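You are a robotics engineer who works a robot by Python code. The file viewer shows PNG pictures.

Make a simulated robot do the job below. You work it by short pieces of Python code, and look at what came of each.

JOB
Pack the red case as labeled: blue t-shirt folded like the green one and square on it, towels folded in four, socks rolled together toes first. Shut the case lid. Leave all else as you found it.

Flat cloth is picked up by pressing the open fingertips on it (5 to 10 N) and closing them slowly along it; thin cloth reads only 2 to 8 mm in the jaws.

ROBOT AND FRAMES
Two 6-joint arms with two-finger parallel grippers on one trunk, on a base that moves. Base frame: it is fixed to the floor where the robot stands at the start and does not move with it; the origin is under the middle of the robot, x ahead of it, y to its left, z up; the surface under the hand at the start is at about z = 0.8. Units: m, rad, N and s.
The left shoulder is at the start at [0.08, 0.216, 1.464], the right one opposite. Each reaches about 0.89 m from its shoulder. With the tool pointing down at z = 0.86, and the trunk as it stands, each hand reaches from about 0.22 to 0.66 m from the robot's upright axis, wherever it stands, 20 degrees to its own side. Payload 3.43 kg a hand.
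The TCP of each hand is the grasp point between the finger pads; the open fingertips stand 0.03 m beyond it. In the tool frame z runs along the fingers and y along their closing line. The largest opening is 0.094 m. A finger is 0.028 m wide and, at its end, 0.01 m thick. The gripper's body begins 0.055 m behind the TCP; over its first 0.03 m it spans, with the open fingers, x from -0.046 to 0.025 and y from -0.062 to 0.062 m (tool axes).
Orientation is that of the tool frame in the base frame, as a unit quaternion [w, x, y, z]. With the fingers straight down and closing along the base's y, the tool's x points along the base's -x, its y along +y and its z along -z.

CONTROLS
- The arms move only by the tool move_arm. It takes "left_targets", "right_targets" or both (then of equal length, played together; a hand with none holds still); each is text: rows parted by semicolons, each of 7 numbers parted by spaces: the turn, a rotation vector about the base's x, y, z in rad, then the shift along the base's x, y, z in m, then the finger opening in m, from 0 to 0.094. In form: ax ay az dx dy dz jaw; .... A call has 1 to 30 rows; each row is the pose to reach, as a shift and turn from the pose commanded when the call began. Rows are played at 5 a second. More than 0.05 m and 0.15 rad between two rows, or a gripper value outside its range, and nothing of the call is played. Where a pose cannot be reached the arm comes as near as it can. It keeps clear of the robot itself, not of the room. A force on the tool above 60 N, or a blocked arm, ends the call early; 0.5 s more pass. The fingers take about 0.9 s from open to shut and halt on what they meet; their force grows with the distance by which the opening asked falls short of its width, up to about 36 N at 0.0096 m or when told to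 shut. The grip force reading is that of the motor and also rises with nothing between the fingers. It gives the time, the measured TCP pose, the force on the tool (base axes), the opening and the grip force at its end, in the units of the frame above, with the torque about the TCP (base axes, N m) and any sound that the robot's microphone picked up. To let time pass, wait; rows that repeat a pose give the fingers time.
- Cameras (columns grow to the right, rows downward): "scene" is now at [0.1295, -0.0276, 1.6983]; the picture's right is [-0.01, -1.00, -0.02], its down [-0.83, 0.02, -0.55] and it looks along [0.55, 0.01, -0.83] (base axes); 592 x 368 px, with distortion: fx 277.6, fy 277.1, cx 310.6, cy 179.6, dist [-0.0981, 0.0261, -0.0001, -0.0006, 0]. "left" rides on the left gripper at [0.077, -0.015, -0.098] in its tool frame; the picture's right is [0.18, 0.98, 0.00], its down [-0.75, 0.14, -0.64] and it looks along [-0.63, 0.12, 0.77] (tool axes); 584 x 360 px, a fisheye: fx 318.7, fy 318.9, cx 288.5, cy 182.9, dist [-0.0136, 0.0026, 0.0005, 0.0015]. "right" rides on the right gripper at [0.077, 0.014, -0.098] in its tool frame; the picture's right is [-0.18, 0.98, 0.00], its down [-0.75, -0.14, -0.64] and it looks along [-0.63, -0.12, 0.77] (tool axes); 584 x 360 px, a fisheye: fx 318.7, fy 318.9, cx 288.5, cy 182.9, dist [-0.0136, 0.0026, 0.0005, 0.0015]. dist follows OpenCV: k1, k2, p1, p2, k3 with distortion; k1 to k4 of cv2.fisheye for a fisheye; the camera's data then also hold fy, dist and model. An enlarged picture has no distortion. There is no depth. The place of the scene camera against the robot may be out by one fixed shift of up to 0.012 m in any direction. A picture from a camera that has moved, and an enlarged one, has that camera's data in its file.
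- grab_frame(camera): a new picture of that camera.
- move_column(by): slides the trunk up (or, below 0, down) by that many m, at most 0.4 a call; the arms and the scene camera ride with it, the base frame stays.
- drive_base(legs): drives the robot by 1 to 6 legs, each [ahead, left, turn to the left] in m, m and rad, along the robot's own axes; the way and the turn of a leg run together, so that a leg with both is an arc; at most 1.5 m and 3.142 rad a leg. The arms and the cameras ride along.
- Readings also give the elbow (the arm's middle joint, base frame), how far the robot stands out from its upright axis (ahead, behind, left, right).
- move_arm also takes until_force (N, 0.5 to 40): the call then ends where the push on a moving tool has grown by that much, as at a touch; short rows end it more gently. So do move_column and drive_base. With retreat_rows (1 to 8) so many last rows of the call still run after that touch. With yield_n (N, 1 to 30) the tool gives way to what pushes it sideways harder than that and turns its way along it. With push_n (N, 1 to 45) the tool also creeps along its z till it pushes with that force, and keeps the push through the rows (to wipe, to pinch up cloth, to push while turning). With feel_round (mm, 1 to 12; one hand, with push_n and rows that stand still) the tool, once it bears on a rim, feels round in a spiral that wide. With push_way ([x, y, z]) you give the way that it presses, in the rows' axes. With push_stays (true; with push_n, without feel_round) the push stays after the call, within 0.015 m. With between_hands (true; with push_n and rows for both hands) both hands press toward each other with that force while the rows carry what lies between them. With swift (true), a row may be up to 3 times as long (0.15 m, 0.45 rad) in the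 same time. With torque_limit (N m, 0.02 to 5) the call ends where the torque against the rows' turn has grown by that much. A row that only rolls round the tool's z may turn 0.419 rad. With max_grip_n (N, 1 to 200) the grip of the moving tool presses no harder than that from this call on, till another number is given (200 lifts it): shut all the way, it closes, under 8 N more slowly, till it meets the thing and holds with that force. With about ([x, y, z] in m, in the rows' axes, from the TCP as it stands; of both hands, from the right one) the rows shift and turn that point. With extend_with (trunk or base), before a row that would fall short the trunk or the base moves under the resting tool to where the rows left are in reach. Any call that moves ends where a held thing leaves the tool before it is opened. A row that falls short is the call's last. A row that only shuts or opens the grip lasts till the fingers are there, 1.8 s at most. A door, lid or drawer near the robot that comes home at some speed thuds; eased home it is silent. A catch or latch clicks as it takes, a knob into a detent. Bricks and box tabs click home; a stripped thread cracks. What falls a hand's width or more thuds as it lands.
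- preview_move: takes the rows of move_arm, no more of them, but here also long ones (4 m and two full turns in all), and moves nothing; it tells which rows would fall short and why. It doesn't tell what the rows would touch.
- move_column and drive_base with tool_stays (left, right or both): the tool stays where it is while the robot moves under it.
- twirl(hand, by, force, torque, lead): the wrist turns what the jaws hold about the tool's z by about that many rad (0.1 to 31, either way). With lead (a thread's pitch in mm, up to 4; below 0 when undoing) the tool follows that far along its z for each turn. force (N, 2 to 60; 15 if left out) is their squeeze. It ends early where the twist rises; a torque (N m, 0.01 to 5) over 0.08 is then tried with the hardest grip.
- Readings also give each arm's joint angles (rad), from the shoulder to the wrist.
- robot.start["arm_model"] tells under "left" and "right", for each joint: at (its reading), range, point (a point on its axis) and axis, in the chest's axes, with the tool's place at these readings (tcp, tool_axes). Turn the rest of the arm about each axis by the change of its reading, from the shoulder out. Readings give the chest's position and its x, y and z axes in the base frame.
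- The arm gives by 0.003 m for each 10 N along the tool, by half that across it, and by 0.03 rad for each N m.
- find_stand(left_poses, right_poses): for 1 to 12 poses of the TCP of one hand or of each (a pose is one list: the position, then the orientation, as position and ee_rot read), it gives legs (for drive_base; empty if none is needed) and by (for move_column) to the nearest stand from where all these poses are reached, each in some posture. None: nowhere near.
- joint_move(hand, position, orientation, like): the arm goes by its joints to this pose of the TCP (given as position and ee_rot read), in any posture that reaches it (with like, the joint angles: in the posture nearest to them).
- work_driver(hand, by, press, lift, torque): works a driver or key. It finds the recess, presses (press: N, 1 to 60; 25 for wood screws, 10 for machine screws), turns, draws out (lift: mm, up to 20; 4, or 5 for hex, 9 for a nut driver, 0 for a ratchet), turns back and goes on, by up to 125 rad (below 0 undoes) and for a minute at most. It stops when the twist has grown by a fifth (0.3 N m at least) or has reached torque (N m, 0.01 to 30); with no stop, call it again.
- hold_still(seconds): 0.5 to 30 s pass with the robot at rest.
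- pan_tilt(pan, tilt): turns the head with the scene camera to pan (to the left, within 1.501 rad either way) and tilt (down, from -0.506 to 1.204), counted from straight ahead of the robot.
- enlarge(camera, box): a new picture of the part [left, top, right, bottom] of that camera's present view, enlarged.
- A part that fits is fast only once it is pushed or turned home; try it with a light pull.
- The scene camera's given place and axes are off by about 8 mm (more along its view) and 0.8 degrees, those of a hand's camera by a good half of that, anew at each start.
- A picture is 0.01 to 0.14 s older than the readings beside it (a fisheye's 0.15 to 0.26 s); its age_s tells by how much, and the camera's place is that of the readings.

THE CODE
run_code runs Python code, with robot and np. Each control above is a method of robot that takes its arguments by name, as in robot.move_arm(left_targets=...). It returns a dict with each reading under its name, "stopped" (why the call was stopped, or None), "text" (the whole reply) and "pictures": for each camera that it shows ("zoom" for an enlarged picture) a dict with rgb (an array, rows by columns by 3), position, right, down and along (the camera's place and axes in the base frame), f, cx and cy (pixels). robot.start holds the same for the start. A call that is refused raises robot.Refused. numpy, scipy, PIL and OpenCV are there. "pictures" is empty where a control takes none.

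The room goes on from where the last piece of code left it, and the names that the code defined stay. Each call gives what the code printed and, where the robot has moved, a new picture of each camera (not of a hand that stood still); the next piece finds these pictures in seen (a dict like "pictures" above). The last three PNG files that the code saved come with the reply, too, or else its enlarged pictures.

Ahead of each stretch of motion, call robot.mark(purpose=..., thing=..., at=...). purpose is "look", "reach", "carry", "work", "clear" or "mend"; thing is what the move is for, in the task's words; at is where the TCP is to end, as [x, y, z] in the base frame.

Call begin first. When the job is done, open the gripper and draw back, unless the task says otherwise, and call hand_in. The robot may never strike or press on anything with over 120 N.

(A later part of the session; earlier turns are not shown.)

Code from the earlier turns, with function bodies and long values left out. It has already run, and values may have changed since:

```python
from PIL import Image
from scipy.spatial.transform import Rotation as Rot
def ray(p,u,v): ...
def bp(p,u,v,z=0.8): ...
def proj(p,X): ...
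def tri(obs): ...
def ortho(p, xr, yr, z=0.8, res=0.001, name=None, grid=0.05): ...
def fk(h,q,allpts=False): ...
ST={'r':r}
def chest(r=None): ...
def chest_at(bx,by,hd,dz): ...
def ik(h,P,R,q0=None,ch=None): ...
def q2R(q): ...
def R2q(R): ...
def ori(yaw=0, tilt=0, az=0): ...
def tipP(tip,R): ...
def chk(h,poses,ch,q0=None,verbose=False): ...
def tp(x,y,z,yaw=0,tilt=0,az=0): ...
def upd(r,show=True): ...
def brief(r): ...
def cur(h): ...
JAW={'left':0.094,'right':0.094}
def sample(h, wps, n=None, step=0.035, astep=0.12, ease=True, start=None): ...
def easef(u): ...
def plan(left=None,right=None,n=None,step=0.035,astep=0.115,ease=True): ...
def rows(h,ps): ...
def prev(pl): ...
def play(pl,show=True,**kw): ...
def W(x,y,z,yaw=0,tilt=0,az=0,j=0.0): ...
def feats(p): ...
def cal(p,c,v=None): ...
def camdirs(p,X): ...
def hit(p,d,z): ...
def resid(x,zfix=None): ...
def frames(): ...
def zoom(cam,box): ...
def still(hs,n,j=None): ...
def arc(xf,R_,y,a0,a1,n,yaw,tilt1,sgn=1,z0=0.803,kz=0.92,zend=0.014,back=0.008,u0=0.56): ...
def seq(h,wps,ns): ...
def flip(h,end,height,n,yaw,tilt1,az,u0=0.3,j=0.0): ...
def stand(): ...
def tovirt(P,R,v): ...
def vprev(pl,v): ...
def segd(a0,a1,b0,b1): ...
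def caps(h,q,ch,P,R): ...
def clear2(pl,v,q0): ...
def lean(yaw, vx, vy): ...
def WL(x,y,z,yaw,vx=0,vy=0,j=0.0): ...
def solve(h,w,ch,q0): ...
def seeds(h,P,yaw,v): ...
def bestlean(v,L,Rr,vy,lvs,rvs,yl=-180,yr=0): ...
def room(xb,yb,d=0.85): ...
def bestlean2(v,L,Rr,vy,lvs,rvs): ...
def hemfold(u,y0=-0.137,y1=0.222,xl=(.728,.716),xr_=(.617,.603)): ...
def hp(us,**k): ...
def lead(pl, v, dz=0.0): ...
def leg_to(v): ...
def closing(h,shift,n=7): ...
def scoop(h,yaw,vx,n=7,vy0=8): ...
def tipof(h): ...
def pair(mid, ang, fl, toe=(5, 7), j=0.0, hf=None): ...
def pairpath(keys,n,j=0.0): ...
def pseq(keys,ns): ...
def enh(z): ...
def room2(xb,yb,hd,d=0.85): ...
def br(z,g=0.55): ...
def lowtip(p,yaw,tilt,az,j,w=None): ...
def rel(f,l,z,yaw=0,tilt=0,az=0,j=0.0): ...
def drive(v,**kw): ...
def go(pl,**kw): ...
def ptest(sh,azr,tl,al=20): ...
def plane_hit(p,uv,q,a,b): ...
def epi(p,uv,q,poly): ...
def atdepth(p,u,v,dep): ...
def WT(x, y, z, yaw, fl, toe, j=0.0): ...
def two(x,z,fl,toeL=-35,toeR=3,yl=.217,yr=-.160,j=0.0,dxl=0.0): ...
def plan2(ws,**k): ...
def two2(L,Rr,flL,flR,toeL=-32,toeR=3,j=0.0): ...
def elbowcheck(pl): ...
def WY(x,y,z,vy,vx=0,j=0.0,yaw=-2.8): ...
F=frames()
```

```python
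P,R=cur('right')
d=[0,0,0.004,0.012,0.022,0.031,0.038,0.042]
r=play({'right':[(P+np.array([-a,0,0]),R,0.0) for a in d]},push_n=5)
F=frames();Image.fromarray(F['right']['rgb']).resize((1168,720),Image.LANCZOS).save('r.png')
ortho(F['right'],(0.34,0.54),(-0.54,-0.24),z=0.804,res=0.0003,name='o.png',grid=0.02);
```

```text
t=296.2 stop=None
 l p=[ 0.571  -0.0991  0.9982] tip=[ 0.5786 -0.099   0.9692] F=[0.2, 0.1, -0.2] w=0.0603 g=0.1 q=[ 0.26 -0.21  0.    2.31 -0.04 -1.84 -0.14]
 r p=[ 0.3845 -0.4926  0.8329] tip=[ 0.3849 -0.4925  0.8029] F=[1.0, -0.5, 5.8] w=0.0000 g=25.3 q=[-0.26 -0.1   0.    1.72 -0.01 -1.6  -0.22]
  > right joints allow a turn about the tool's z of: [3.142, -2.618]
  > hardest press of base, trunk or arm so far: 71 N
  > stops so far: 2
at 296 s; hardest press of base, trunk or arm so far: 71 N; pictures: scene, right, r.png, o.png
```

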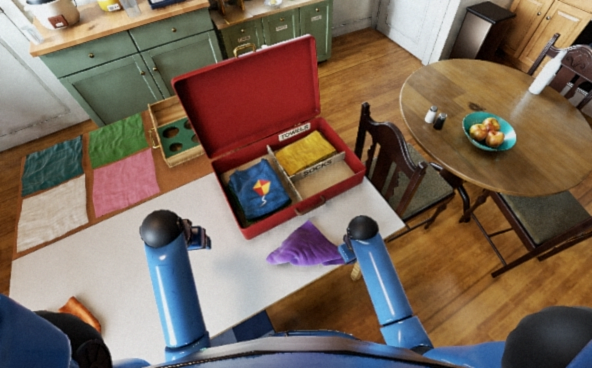

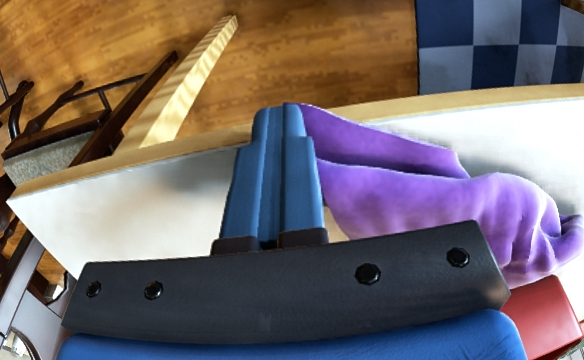

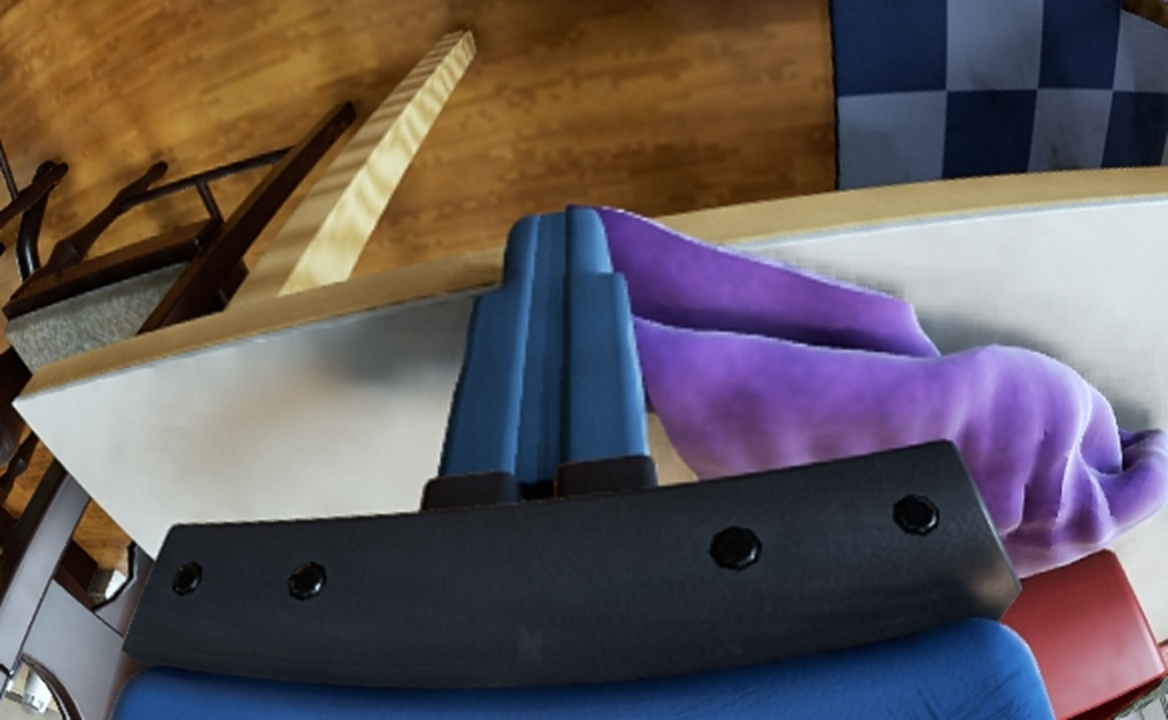

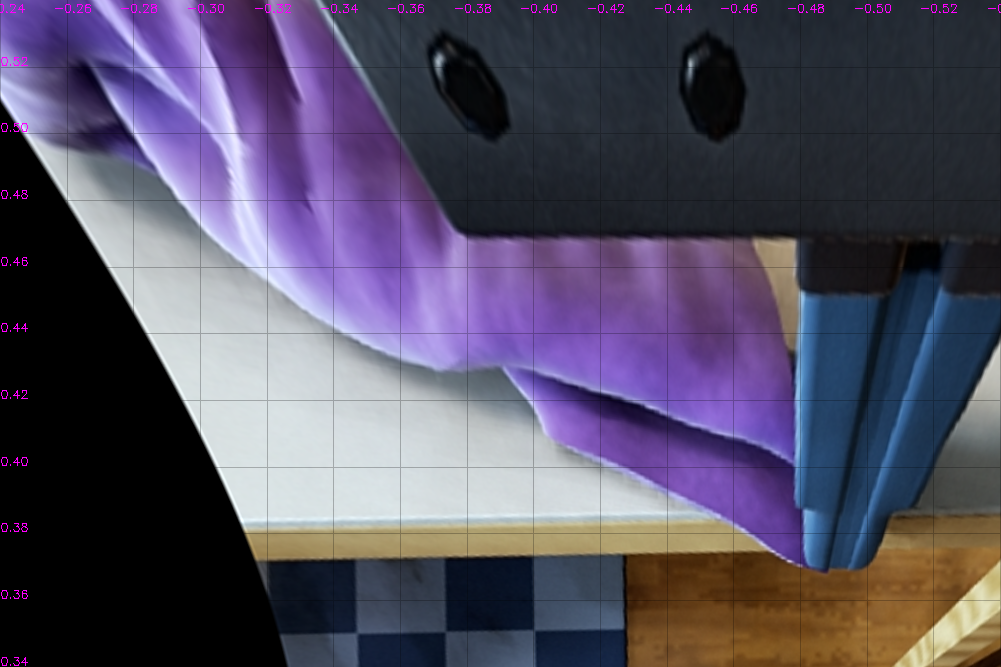

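```python
P,R=cur('right')
r=play({'right':[(P+np.array([-0.004,0,0]),R,0.0),(P+np.array([-0.009,0,0]),R,0.0),(P+np.array([-0.009,0,0]),R,0.0),(P+np.array([-0.010,-0.002,0.012]),R,0.0),(P+np.array([-0.02,-0.006,0.035]),R,0.02),(P+np.array([-0.03,-0.01,0.05]),R,0.04)]})
F=frames()
ortho(F['right'],(0.32,0.50),(-0.56,-0.30),z=0.803,res=0.0003,name='o.png',grid=0.02);
```

```text
t=298.0 stop=None
 l p=[ 0.5713 -0.0994  0.9981] tip=[ 0.5789 -0.0993  0.9691] F=[0.2, -0.3, 0.2] w=0.0603 g=0.0 q=[ 0.26 -0.21  0.    2.31 -0.04 -1.84 -0.14]
 r p=[ 0.3522 -0.503   0.8809] tip=[ 0.3524 -0.5031  0.8509] F=[-0.8, -1.6, 0.0] w=0.0400 g=0.0 q=[-0.21 -0.18  0.    1.95 -0.02 -1.76 -0.29]
  > right joints allow a turn about the tool's z of: [3.316, -2.618]
  > hardest press of base, trunk or arm so far: 71 N
  > stops so far: 2
at 298 s; hardest press of base, trunk or arm so far: 71 N; pictures: scene, right, o.png
```

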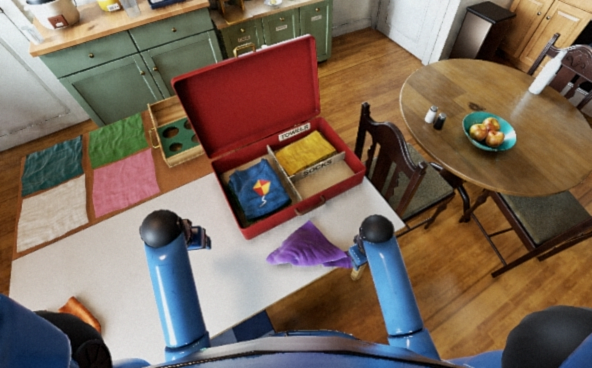

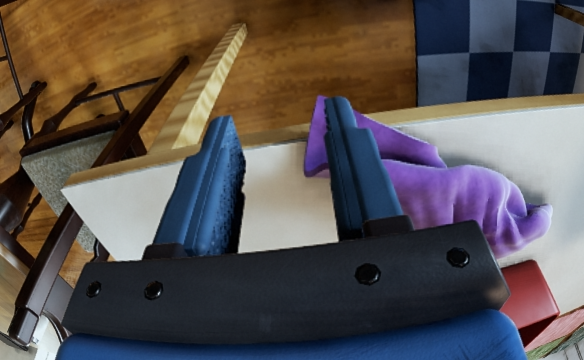

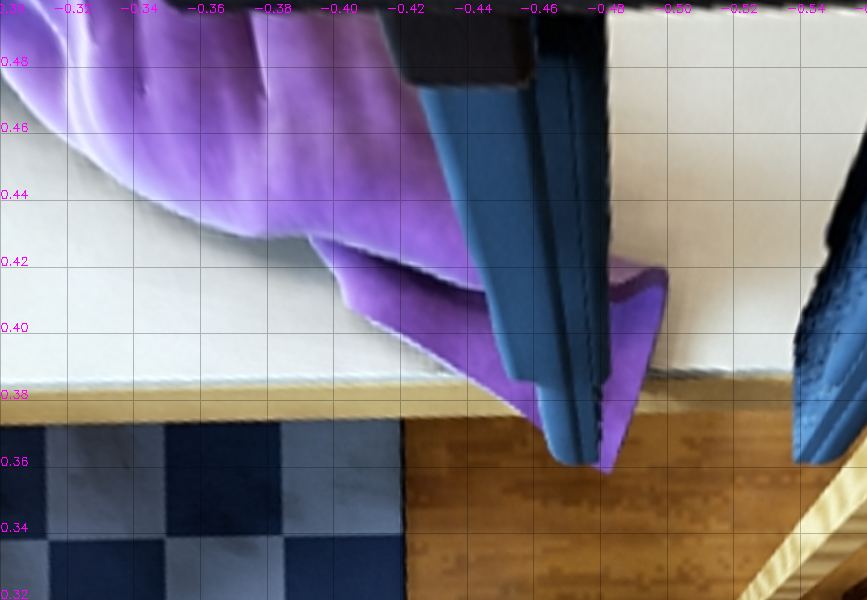

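```python
print(room(-0.12,-0.33),room(-0.08,-0.3),room(-0.15,-0.4))
def fromvirt(P,R,v):
    s=stand();Rv=Rot.from_rotvec([0,0,v[2]]).as_matrix();Rs=Rot.from_rotvec([0,0,s[2]]).as_matrix()
    return Rv@Rs.T@(np.array(P)-[s[0],s[1],s[3]])+[v[0],v[1],v[3]],Rv@Rs.T@R
def vplan(v,h,wps,n=16):
    st=fromvirt(*cur(h),v)+(JAW[h],)
    f,_=sample(h,wps,start=st);return {h:[f((i+1)/n) for i in range(n)]}
def vcheck(pl,v):
    p2={h:[tovirt(P,R,v)+(j,) for P,R,j in ps] for h,ps in pl.items()}
    return elbowcheck(p2),vprev(pl,v)[:260]
for v in [(-0.05,-0.28,0,-0.039),(-0.1,-0.3,0,-0.039),(-0.14,-0.33,0,-0.039),(-0.08,-0.25,-0.2,-0.039),(-0.06,-0.2,-0.3,-0.039),(-0.1,-0.3,0,-0.12)]:
    pl=vplan(v,'right',[W(0.335,-0.491,0.806,-70,55,20,0.07),W(0.383,-0.474,0.806,-70,55,20,0.07)])
    print(v,vcheck(pl,v))
z=zoom('right',[280,70,480,200]);Image.fromarray(z['rgb']).save('z.png')
```

```text
None None (0.03, -0.47, 0.52)
(-0.05, -0.28, 0, -0.039) ([('right', 6, -0.018, -0.192), ('right', 7, -0.025, -0.185), ('right', 8, -0.031, -0.178), ('right', 9, -0.037, -0.172), ('right', 10, -0.042, -0.166), ('right', 11, -0.048, -0.162), ('right', 12, -0.054, -0.159), ('right', 13, -0.061, -0.159), ('right', 14, -0.064, -0.166)], "right hand would fall short: row 11, 12, 13, 14, 15 (row 11: the arm would meet the robot's body; short by 0.003 m and 0.157 rad; another posture of the arm reaches the last pose; with extend_with the robot looks for a place from which the rows are in reach)")
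(-0.1, -0.3, 0, -0.039) ([('right', 10, -0.028, -0.191), ('right', 11, -0.032, -0.191)], 'every row is in reach')
(-0.14, -0.33, 0, -0.039) ([], 'every row is in reach')
(-0.08, -0.25, -0.2, -0.039) ([], 'every row is in reach')
(-0.06, -0.2, -0.3, -0.039) ([], 'every row is in reach')
(-0.1, -0.3, 0, -0.12) ([('right', 9, -0.035, -0.19), ('right', 10, -0.043, -0.187), ('right', 11, -0.05, -0.187), ('right', 12, -0.056, -0.188), ('right', 13, -0.061, -0.191)], 'every row is in reach')
at 298 s; hardest press of base, trunk or arm so far: 71 N; pictures: scene, z.png
```

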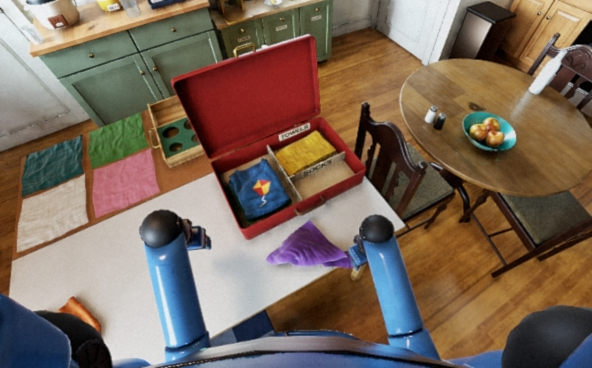

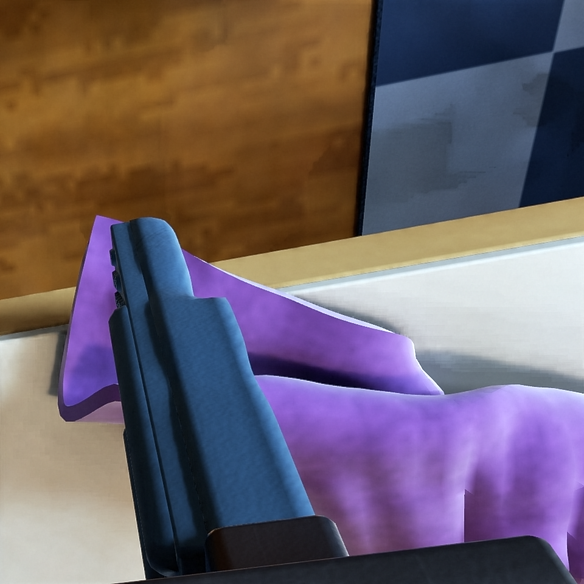

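```python
def room2(xb,yb,hd,d=0.85):
    z=stand()[3]+1.464;c,n=np.cos(hd),np.sin(hd);H=np.degrees(hd)
    def w(f,l): return [xb+c*f-n*l,yb+n*f+c*l,z]
    def ps(s):
        return [w(0.08,s*(0.216+d))+R2q(ori(H+s*90,90,H+s*90)),w(0.08+d,s*0.216)+R2q(ori(H,90,H))]
    q=robot.find_stand(left_poses=ps(1),right_poses=ps(-1))
    if q['legs'] is None: return None
    s=stand();p=s[:3].copy()
    for L in np.array(q['legs']).reshape(-1,3):
        th=L[2];k=1 if abs(th)<1e-3 else np.sin(th/2)/(th/2);a=p[2]+th/2
        p+= [k*(np.cos(a)*L[0]-np.sin(a)*L[1]),k*(np.sin(a)*L[0]+np.cos(a)*L[1]),th]
    return np.round(p,2).tolist()
s=stand()
for xy in [(-0.03,-0.15),(-0.06,-0.2),(-0.1,-0.25),(-0.15,-0.3),(-0.25,-0.2),(-0.3,-0.1)]:
    print(xy,room2(*xy,s[2]))
for v in [(-0.03,-0.15,-0.482,-0.039),(-0.03,-0.2,-0.3,-0.039),(-0.04,-0.15,-0.3,-0.039),(0.0,-0.12,-0.482,-0.039),(-0.05,-0.15,-0.2,-0.039),(-0.04,-0.18,-0.25,-0.039)]:
    pl=vplan(v,'right',[W(0.335,-0.491,0.806,-70,55,20,0.07),W(0.383,-0.474,0.806,-70,55,20,0.07)])
    print(v,fromvirt(*cur('right'),v)[0],vcheck(pl,v))
```

```text
(-0.03, -0.15) None
(-0.06, -0.2) None
(-0.1, -0.25) None
(-0.15, -0.3) [-0.14, -0.3, -0.48]
(-0.25, -0.2) None
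(-0.3, -0.1) None
(-0.03, -0.15, -0.482, -0.039) [ 0.2213 -0.4794  0.8806] ([], 'every row is in reach')
(-0.03, -0.2, -0.3, -0.039) [ 0.2768 -0.4785  0.8806] ([('right', 12, -0.004, -0.192), ('right', 13, -0.007, -0.192)], 'every row is in reach')
(-0.04, -0.15, -0.3, -0.039) [ 0.2668 -0.4285  0.8806] ([], 'every row is in reach')
(0.0, -0.12, -0.482, -0.039) [ 0.2513 -0.4494  0.8806] ([], 'every row is in reach')
(-0.05, -0.15, -0.2, -0.039) [ 0.283  -0.3965  0.8806] ([('right', 10, 0.037, -0.191), ('right', 11, 0.034, -0.188), ('right', 12, 0.031, -0.185), ('right', 13, 0.028, -0.183), ('right', 14, 0.028, -0.186)], 'every row is in reach')
(-0.04, -0.18, -0.25, -0.039) [ 0.2803 -0.4428  0.8806] ([('right', 10, 0.016, -0.19), ('right', 11, 0.013, -0.187), ('right', 12, 0.01, -0.185), ('right', 13, 0.006, -0.184), ('right', 14, 0.008, -0.189)], 'every row is in reach')
at 298 s; hardest press of base, trunk or arm so far: 71 N; pictures: scene
```

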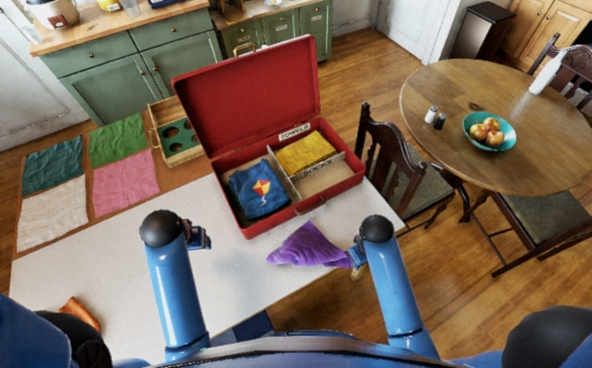

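```python
robot.mark(purpose='reach',thing='purple towel corner at the table edge',at=[0.36,-0.482,0.823])
v=(-0.025,-0.125,-0.46,-0.039)
pl=vplan(v,'right',[W(0.325,-0.495,0.808,-70,55,20,0.07),W(0.383,-0.474,0.806,-70,55,20,0.07)]);print(vcheck(pl,v))
drive(v[:3])
go(plan(right=[W(0.332,-0.4925,0.808,-70,55,20,0.07)]))
F=frames();Image.fromarray(F['right']['rgb']).resize((1168,720),Image.LANCZOS).save('r.png')
ortho(F['right'],(0.32,0.50),(-0.56,-0.30),z=0.803,res=0.0003,name='o.png',grid=0.02);
```

```text
([], 'every row is in reach')
t=299.9 stop=None
 l p=[ 0.4412 -0.0385  0.9984] tip=[ 0.4491 -0.0383  0.9695] F=[1.4, 1.0, -0.2] w=0.0603 g=0.0 q=[ 0.26 -0.22  0.    2.31 -0.04 -1.84 -0.14]
 r p=[ 0.2316 -0.4469  0.8815] tip=[ 0.2318 -0.4469  0.8515] F=[-0.9, -1.4, 0.3] w=0.0400 g=0.1 q=[-0.21 -0.18  0.    1.95 -0.02 -1.76 -0.29]
  > hardest press of base, trunk or arm so far: 71 N
  > stops so far: 2
stand [-0.0282 -0.1246 -0.464  -0.0387]
t=303.6 stop=None
 l p=[ 0.4419 -0.039   0.9986] tip=[ 0.4498 -0.0388  0.9697] F=[0.9, 0.2, 0.0] w=0.0603 g=0.1 q=[ 0.26 -0.22  0.    2.32 -0.04 -1.84 -0.14]
 r p=[ 0.3092 -0.5002  0.8256] tip=[ 0.3323 -0.4918  0.8085] F=[-3.0, -1.8, -0.3] w=0.0699 g=0.1 q=[ 0.28 -0.17  0.    1.49  1.   -1.03  0.05]
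  > right joints allow a turn about the tool's z of: [2.967, -2.967]
  > hardest press of base, trunk or arm so far: 71 N
  > stops so far: 2
at 304 s; hardest press of base, trunk or arm so far: 71 N; pictures: scene, right, left, r.png, o.png
```

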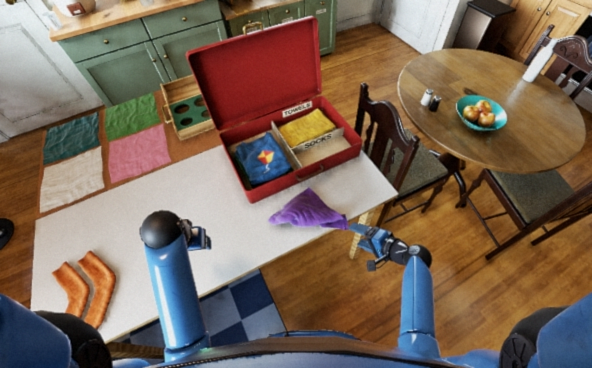

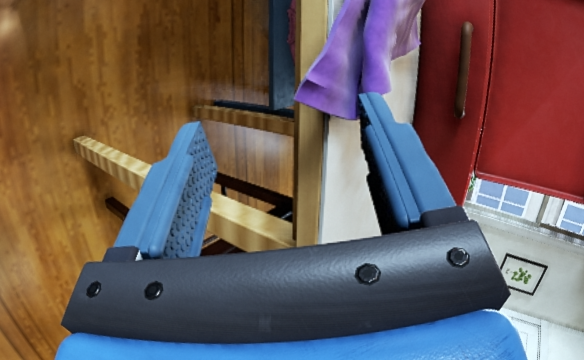

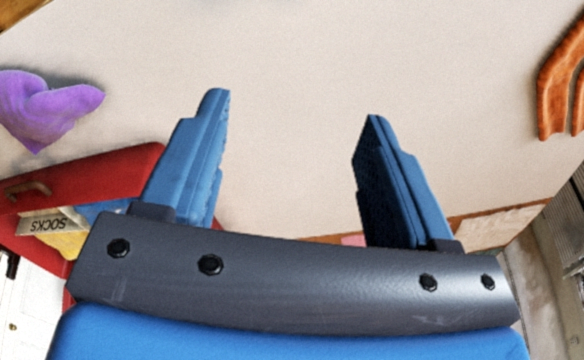

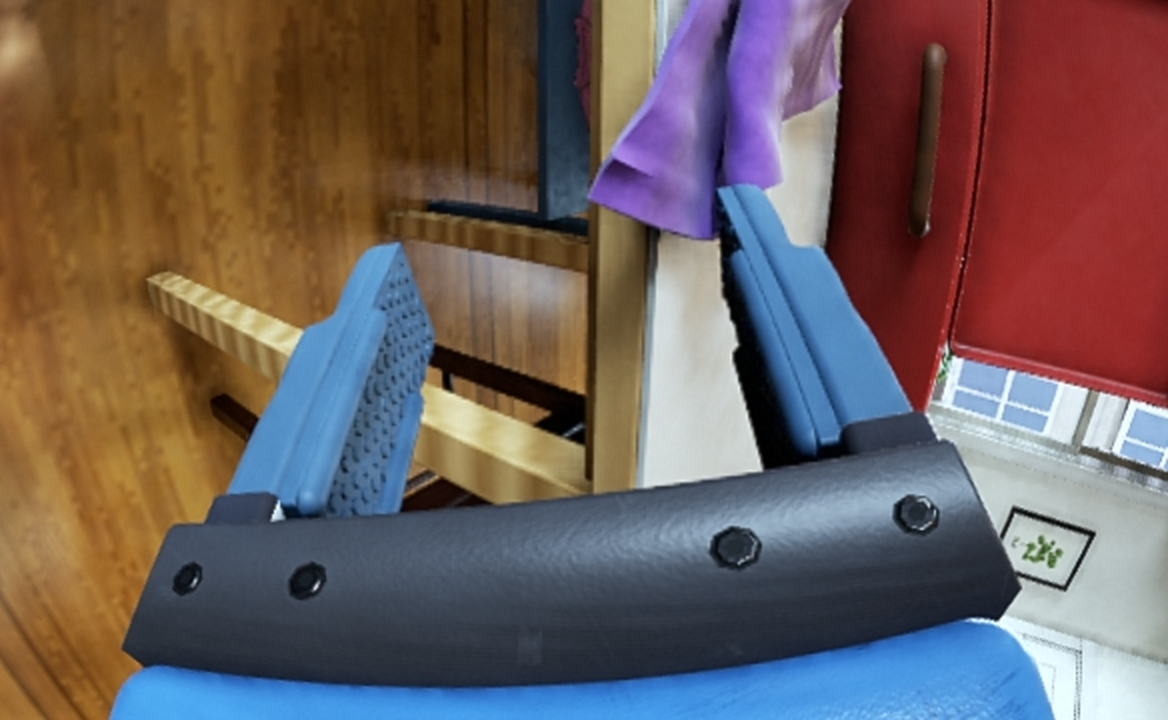

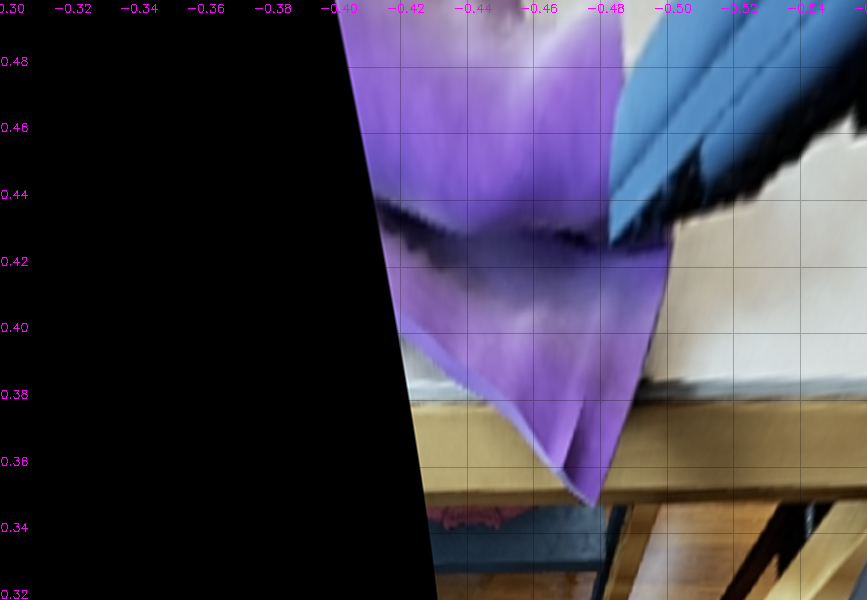

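```python
p=F['right']
print(bp(p,324.5,150,0.8),bp(p,320,230,0.8),bp(p,331,20,0.8))
print(tri([(p,293.8,99.2),(z,96,215)]))
z2=zoom('right',[270,30,400,160]);Image.fromarray(z2['rgb']).save('z.png')
```

```text
[ 0.3881 -0.5161  0.8   ] [ 0.3895 -0.5773  0.8   ] [ 0.3891 -0.434   0.8   ]
(array([ 0.3639, -0.4818,  0.792 ]), [0.0004263810572746837, 0.00042638105727478375])
at 304 s; hardest press of base, trunk or arm so far: 71 N; pictures: z.png
```

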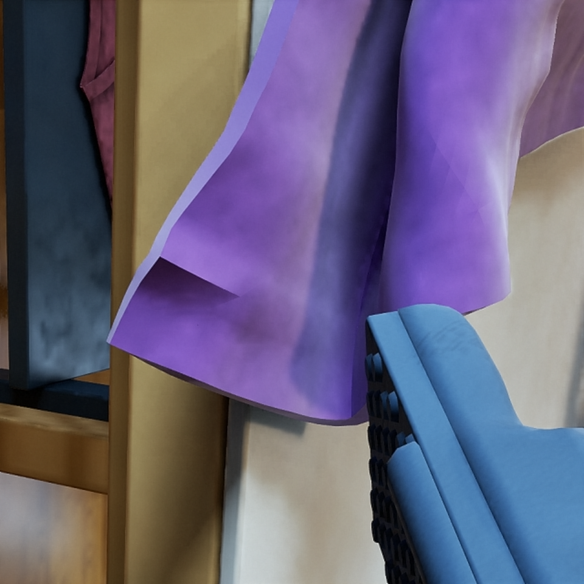

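```python
robot.mark(purpose='reach',thing='purple towel corner',at=[0.359,-0.484,0.822])
pl=seq('right',[W(0.36,-0.483,0.802,-70,55,20,0.07),W(0.381,-0.4755,0.804,-70,55,20,0.066),W(0.383,-0.475,0.806,-70,55,20,0.035),W(0.383,-0.475,0.807,-70,55,20,0.0),W(0.383,-0.475,0.807,-70,55,20,0.0)],[2,2,2,2,3])
go({'right':pl})
F=frames();Image.fromarray(F['right']['rgb']).resize((1168,720),Image.LANCZOS).save('r.png')
```

```text
t=307.3 stop=None
 l p=[ 0.4418 -0.0389  0.9986] tip=[ 0.4497 -0.0387  0.9697] F=[0.9, 0.2, 0.2] w=0.0603 g=0.1 q=[ 0.26 -0.22  0.    2.32 -0.04 -1.84 -0.14]
 r p=[ 0.3603 -0.4833  0.8243] tip=[ 0.3834 -0.4749  0.8071] F=[-2.4, -1.1, 2.1] w=0.0030 g=35.9 q=[ 0.13 -0.08  0.    1.4   0.98 -0.91  0.14]
  > right joints allow a turn about the tool's z of: [2.793, -3.142]
  > hardest press of base, trunk or arm so far: 71 N
  > stops so far: 2
at 307 s; hardest press of base, trunk or arm so far: 71 N; pictures: scene, right, r.png
```

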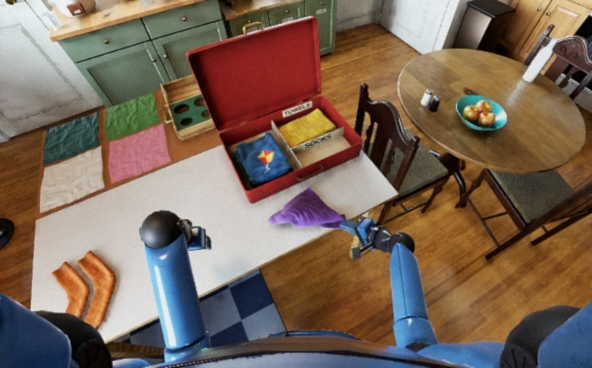

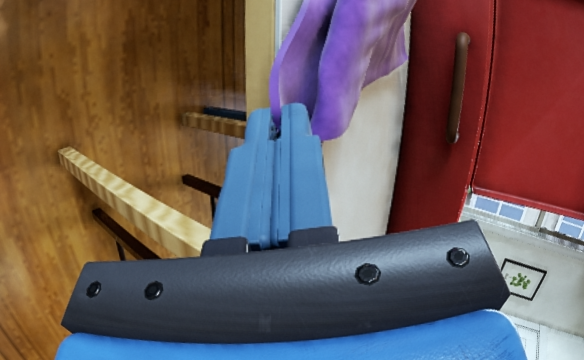

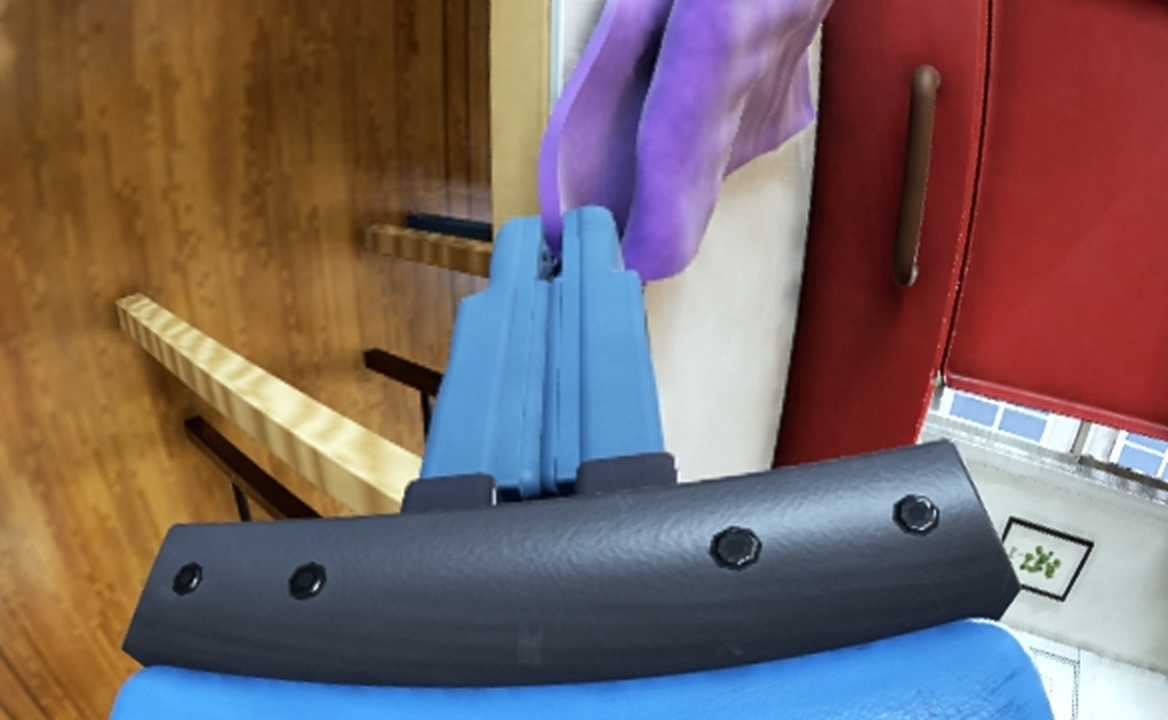

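```python
hd=np.degrees(stand()[2]);print(hd)
def relp(f,l):
    s=stand();c,n=np.cos(s[2]),np.sin(s[2]);return s[0]+c*f-n*l,s[1]+n*f+c*l
wr=[W(0.395,-0.46,0.86,-70,58,20,0.0),W(0.43,-0.40,1.08,-70,68,20,0.0),W(*relp(0.52,0.0),1.40,-70,85,20,0.0)]
for azl,tl,yo,f,l in [(-60,85,180,0.46,0.2),(-60,85,-180,0.46,0.2),(-50,80,180,0.46,0.18),(-70,80,180,0.48,0.2)]:
    az=hd+azl
    mid=W(*relp(0.46,0.25),0.985,hd+(-100 if yo<0 else 100)+azl/2,45,hd+azl/2,0.06)
    wl=[mid,W(*relp(f,l),1.0,az+yo,tl,az,0.06)]
    pl=plan(left=wl,right=wr)
    print(azl,tl,yo,len(pl['left']),elbowcheck(pl),robot.preview_move(**{h+'_targets':rows(h,ps if len(ps)<=30 else [ps[int(i)] for i in np.linspace(0,len(ps)-1,30)]) for h,ps in pl.items()})['text'][:400])
print(cur('left')[1])
```

```text
-26.470650135044036
-60 85 180 24 [] every row is in reach
-60 85 -180 37 [('left', 11, 0.003, 0.191), ('left', 12, 0.003, 0.189), ('left', 13, 0.004, 0.187), ('left', 14, 0.007, 0.185), ('left', 15, 0.011, 0.184), ('left', 16, 0.017, 0.185), ('left', 17, 0.023, 0.186), ('left', 18, 0.03, 0.188), ('left', 21, 0.032, 0.186)] left hand would fall short: row 20, 21, 22, 23, 24, 25, 26, 27, 28, 29, 30 (row 20: joint 6 at its end (1 is at the shoulder); short by 0.002 m and 0.157 rad; another posture of the arm reaches the last pose; with extend_with the robot looks for a place from which the rows are in reach)
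-50 80 180 24 [('left', 11, 0.031, 0.19), ('left', 23, 0.041, 0.189)] every row is in reach
-70 80 180 23 [] every row is in reach
[[-0.9137  0.3103  0.2623]
 [ 0.3233  0.9463  0.0068]
 [-0.2461  0.091  -0.965 ]]
at 307 s; hardest press of base, trunk or arm so far: 71 N; pictures: scene
```

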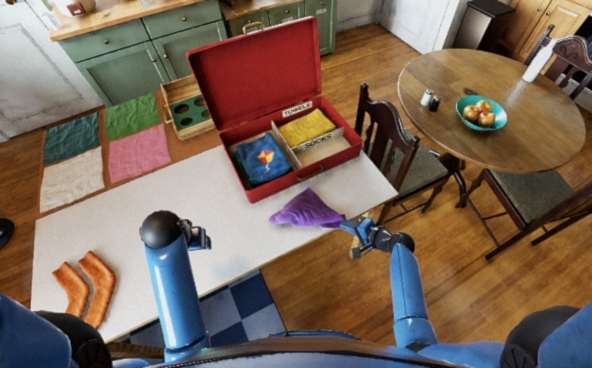

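```python
robot.mark(purpose='carry',thing='purple towel: lift by its corner so that it hangs',at=[*relp(0.50,-0.02),1.40])
az=hd-65
wl=[W(*relp(0.47,0.26),0.985,hd+100-32,45,hd-32,0.06),W(*relp(0.475,0.21),1.0,az+180,82,az,0.06)]
go(plan(left=wl,right=wr))
F=frames()
Image.fromarray(F['scene']['rgb']).resize((1184,736),Image.LANCZOS).save('s.png')
Image.fromarray(F['left']['rgb']).resize((1168,720),Image.LANCZOS).save('l.png')
```

```text
t=312.7 stop=None
 l p=[ 0.4913 -0.1183  1.0043] tip=[ 0.4905 -0.148   0.9999] F=[2.7, 1.8, -0.9] w=0.0603 g=0.0 q=[ 0.66  0.02  0.    1.56  1.44 -1.79  1.54]
 r p=[ 0.4094 -0.3689  1.4024] tip=[ 0.4374 -0.3586  1.3996] F=[-3.8, -1.2, 0.0] w=0.0030 g=35.8 q=[-0.24  0.45  0.    2.54  0.56 -1.54  1.48]
  > left joints allow a turn about the tool's z of: [4.538, -1.396]
  > right joints allow a turn about the tool's z of: [1.396, -4.363]
  > hardest press of base, trunk or arm so far: 71 N
  > stops so far: 2
at 315 s; hardest press of base, trunk or arm so far: 71 N; pictures: scene, right, left, s.png, l.png
```

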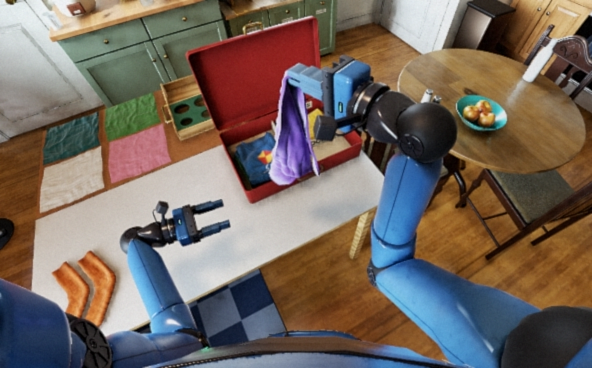

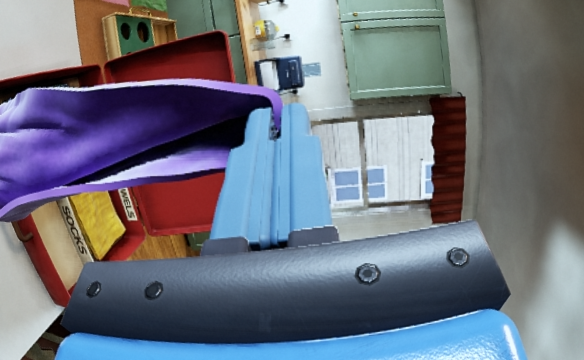

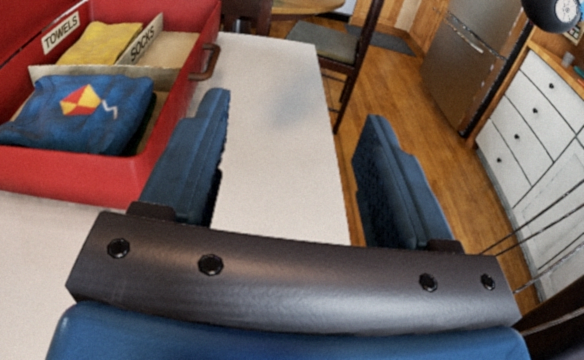

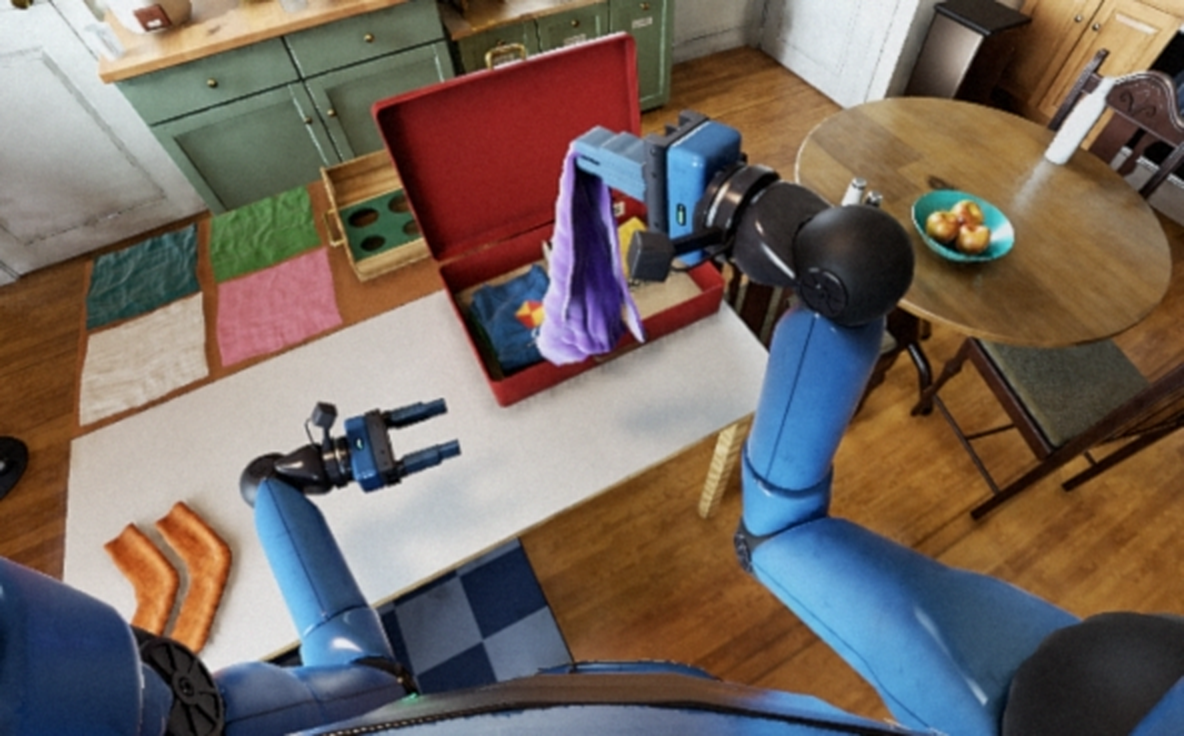

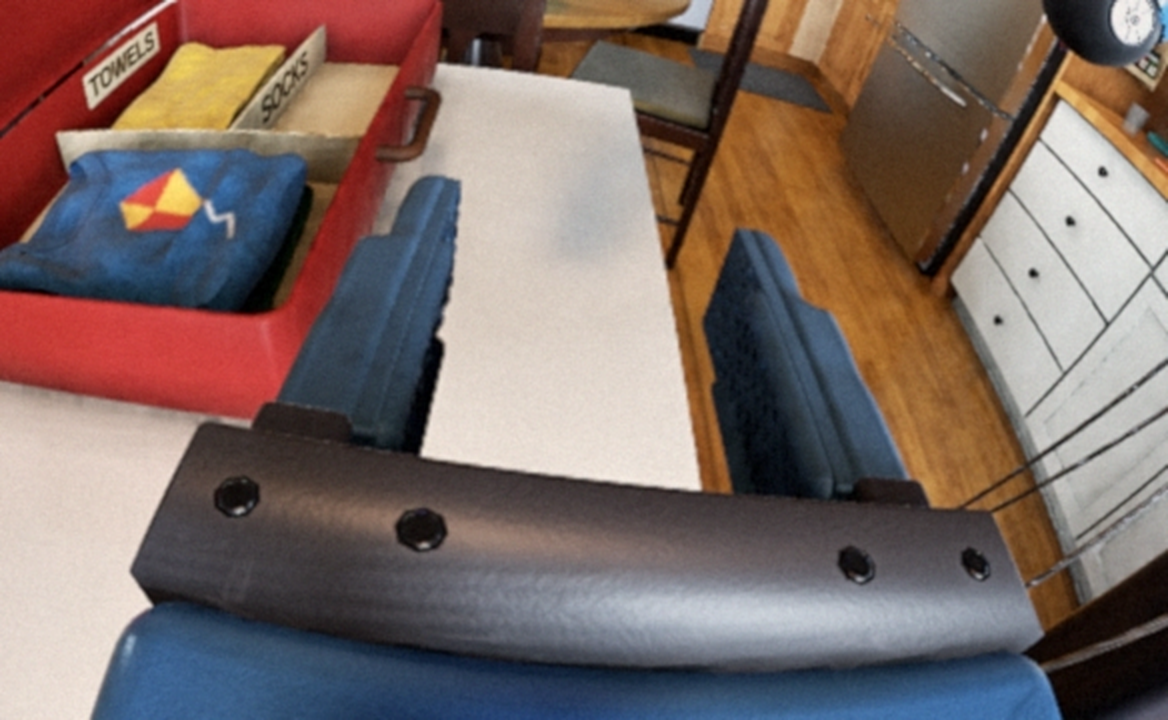

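```python
zs=zoom('scene',[235,65,365,195]);Image.fromarray(zs['rgb']).resize((1000,1000),Image.LANCZOS).save('z.png')
zs2=zoom('scene',[262,128,328,194]);Image.fromarray(zs2['rgb']).resize((1000,1000),Image.LANCZOS).save('z2.png')
Image.fromarray(F['right']['rgb']).resize((1168,720),Image.LANCZOS).save('r.png')
print(zs['rgb'].shape)
for zz in [1.3,1.2,1.1,1.0,0.95,0.9]: print(zz,proj(F['scene'],np.array([[0.4374,-0.3586,zz]])),proj(F['left'],np.array([[0.4374,-0.3586,zz]])),proj(F['right'],np.array([[0.4374,-0.3586,zz]])))
```

```text
(373, 592, 3)
1.3 [[297.2494 117.773 ]] [[ 414.9474 -250.1838]] [[116.3257 156.669 ]]
1.2 [[299.9826 151.2099]] [[ 391.9826 -168.9112]] [[ 29.8636 173.1144]]
1.1 [[302.0973 176.9247]] [[366.9704 -80.9002]] [[-16.3327 183.2497]]
1.0 [[303.7743 197.2205]] [[341.5779   7.8181]] [[-44.1087 189.8162]]
0.95 [[304.4876 205.8273]] [[329.8622  48.5536]] [[-54.1529 192.277 ]]
0.9 [[305.1327 213.5987]] [[319.2522  85.345 ]] [[-62.4902 194.3535]]
at 318 s; hardest press of base, trunk or arm so far: 71 N; pictures: z.png, z2.png, r.png
```

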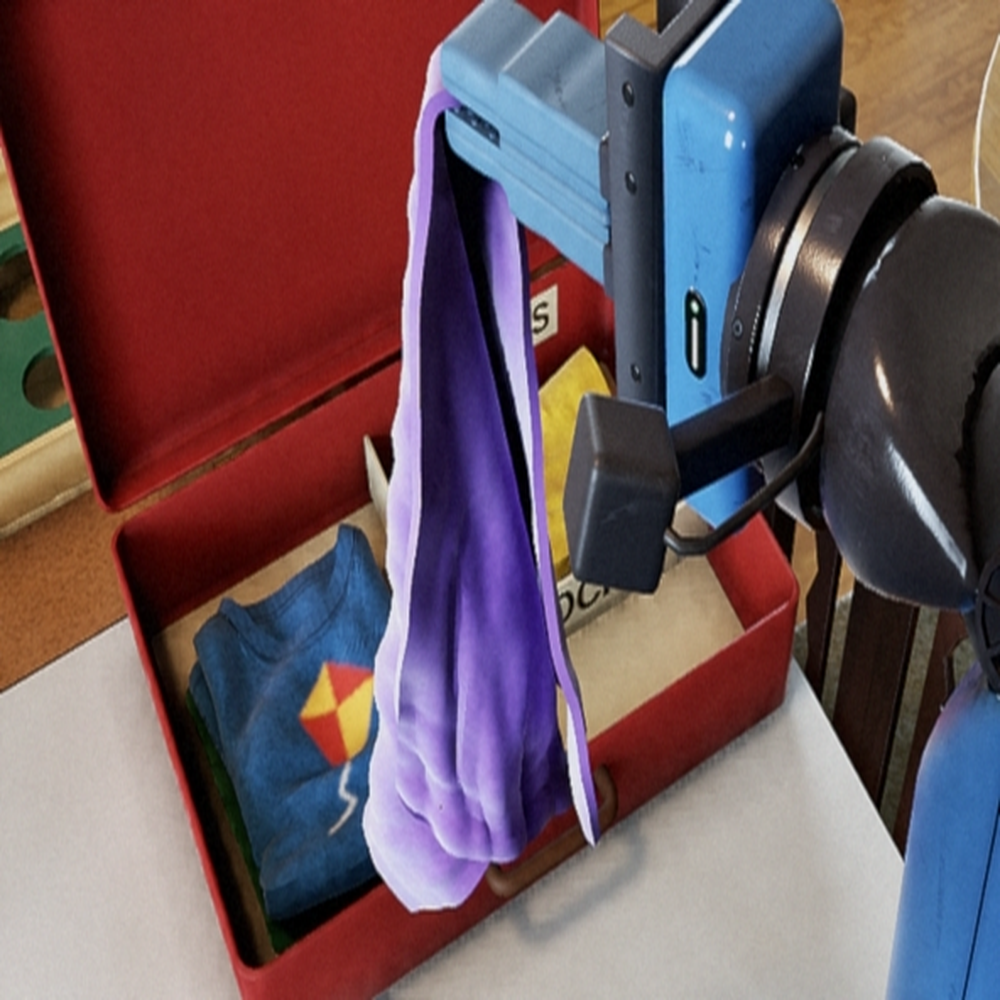

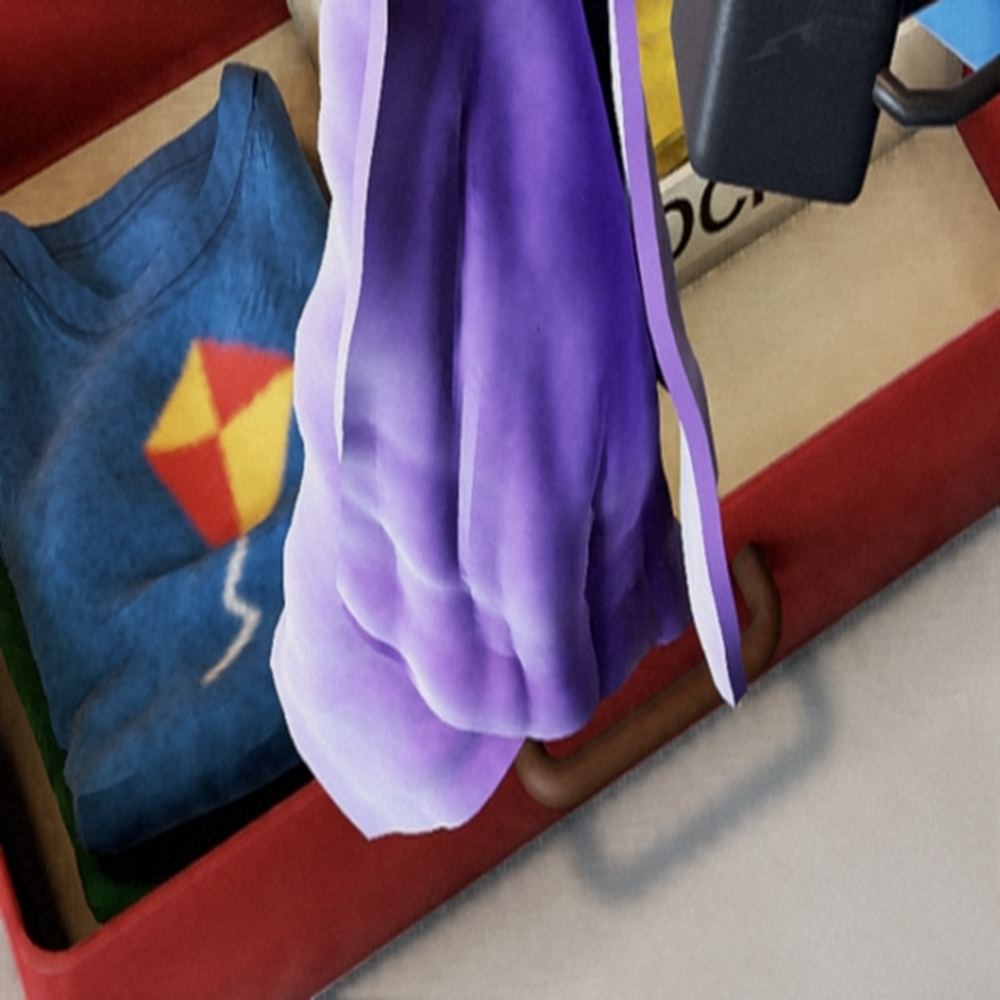

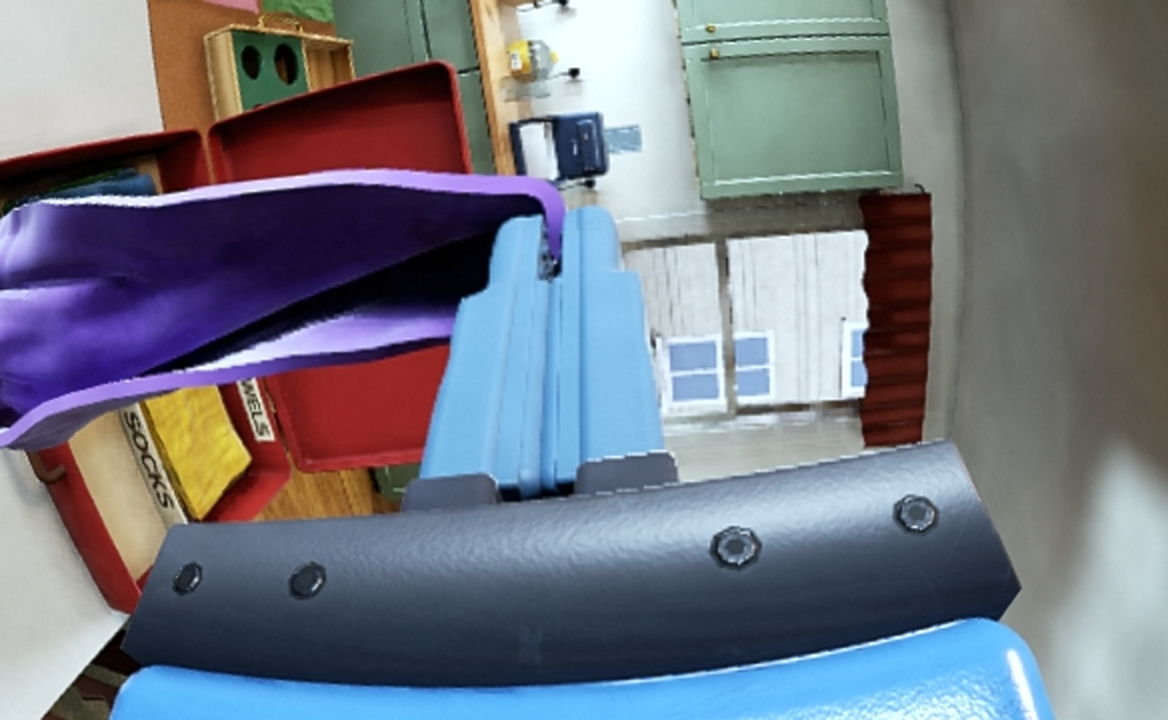

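```python
def show(p,name,k=2): 
    h,w=p['rgb'].shape[:2];Image.fromarray(p['rgb']).resize((int(w*k),int(h*k)),Image.LANCZOS).save(name)
zs=zoom('scene',[245,125,345,188]);show(zs,'z.png')
zr=zoom('right',[0,70,240,240]);show(zr,'z2.png')
print(zs['f'],zr['f'],zr['rgb'].shape)
```

```text
1629.0 472.1 (584, 584, 3)
at 318 s; hardest press of base, trunk or arm so far: 71 N; pictures: z.png, z2.png
```

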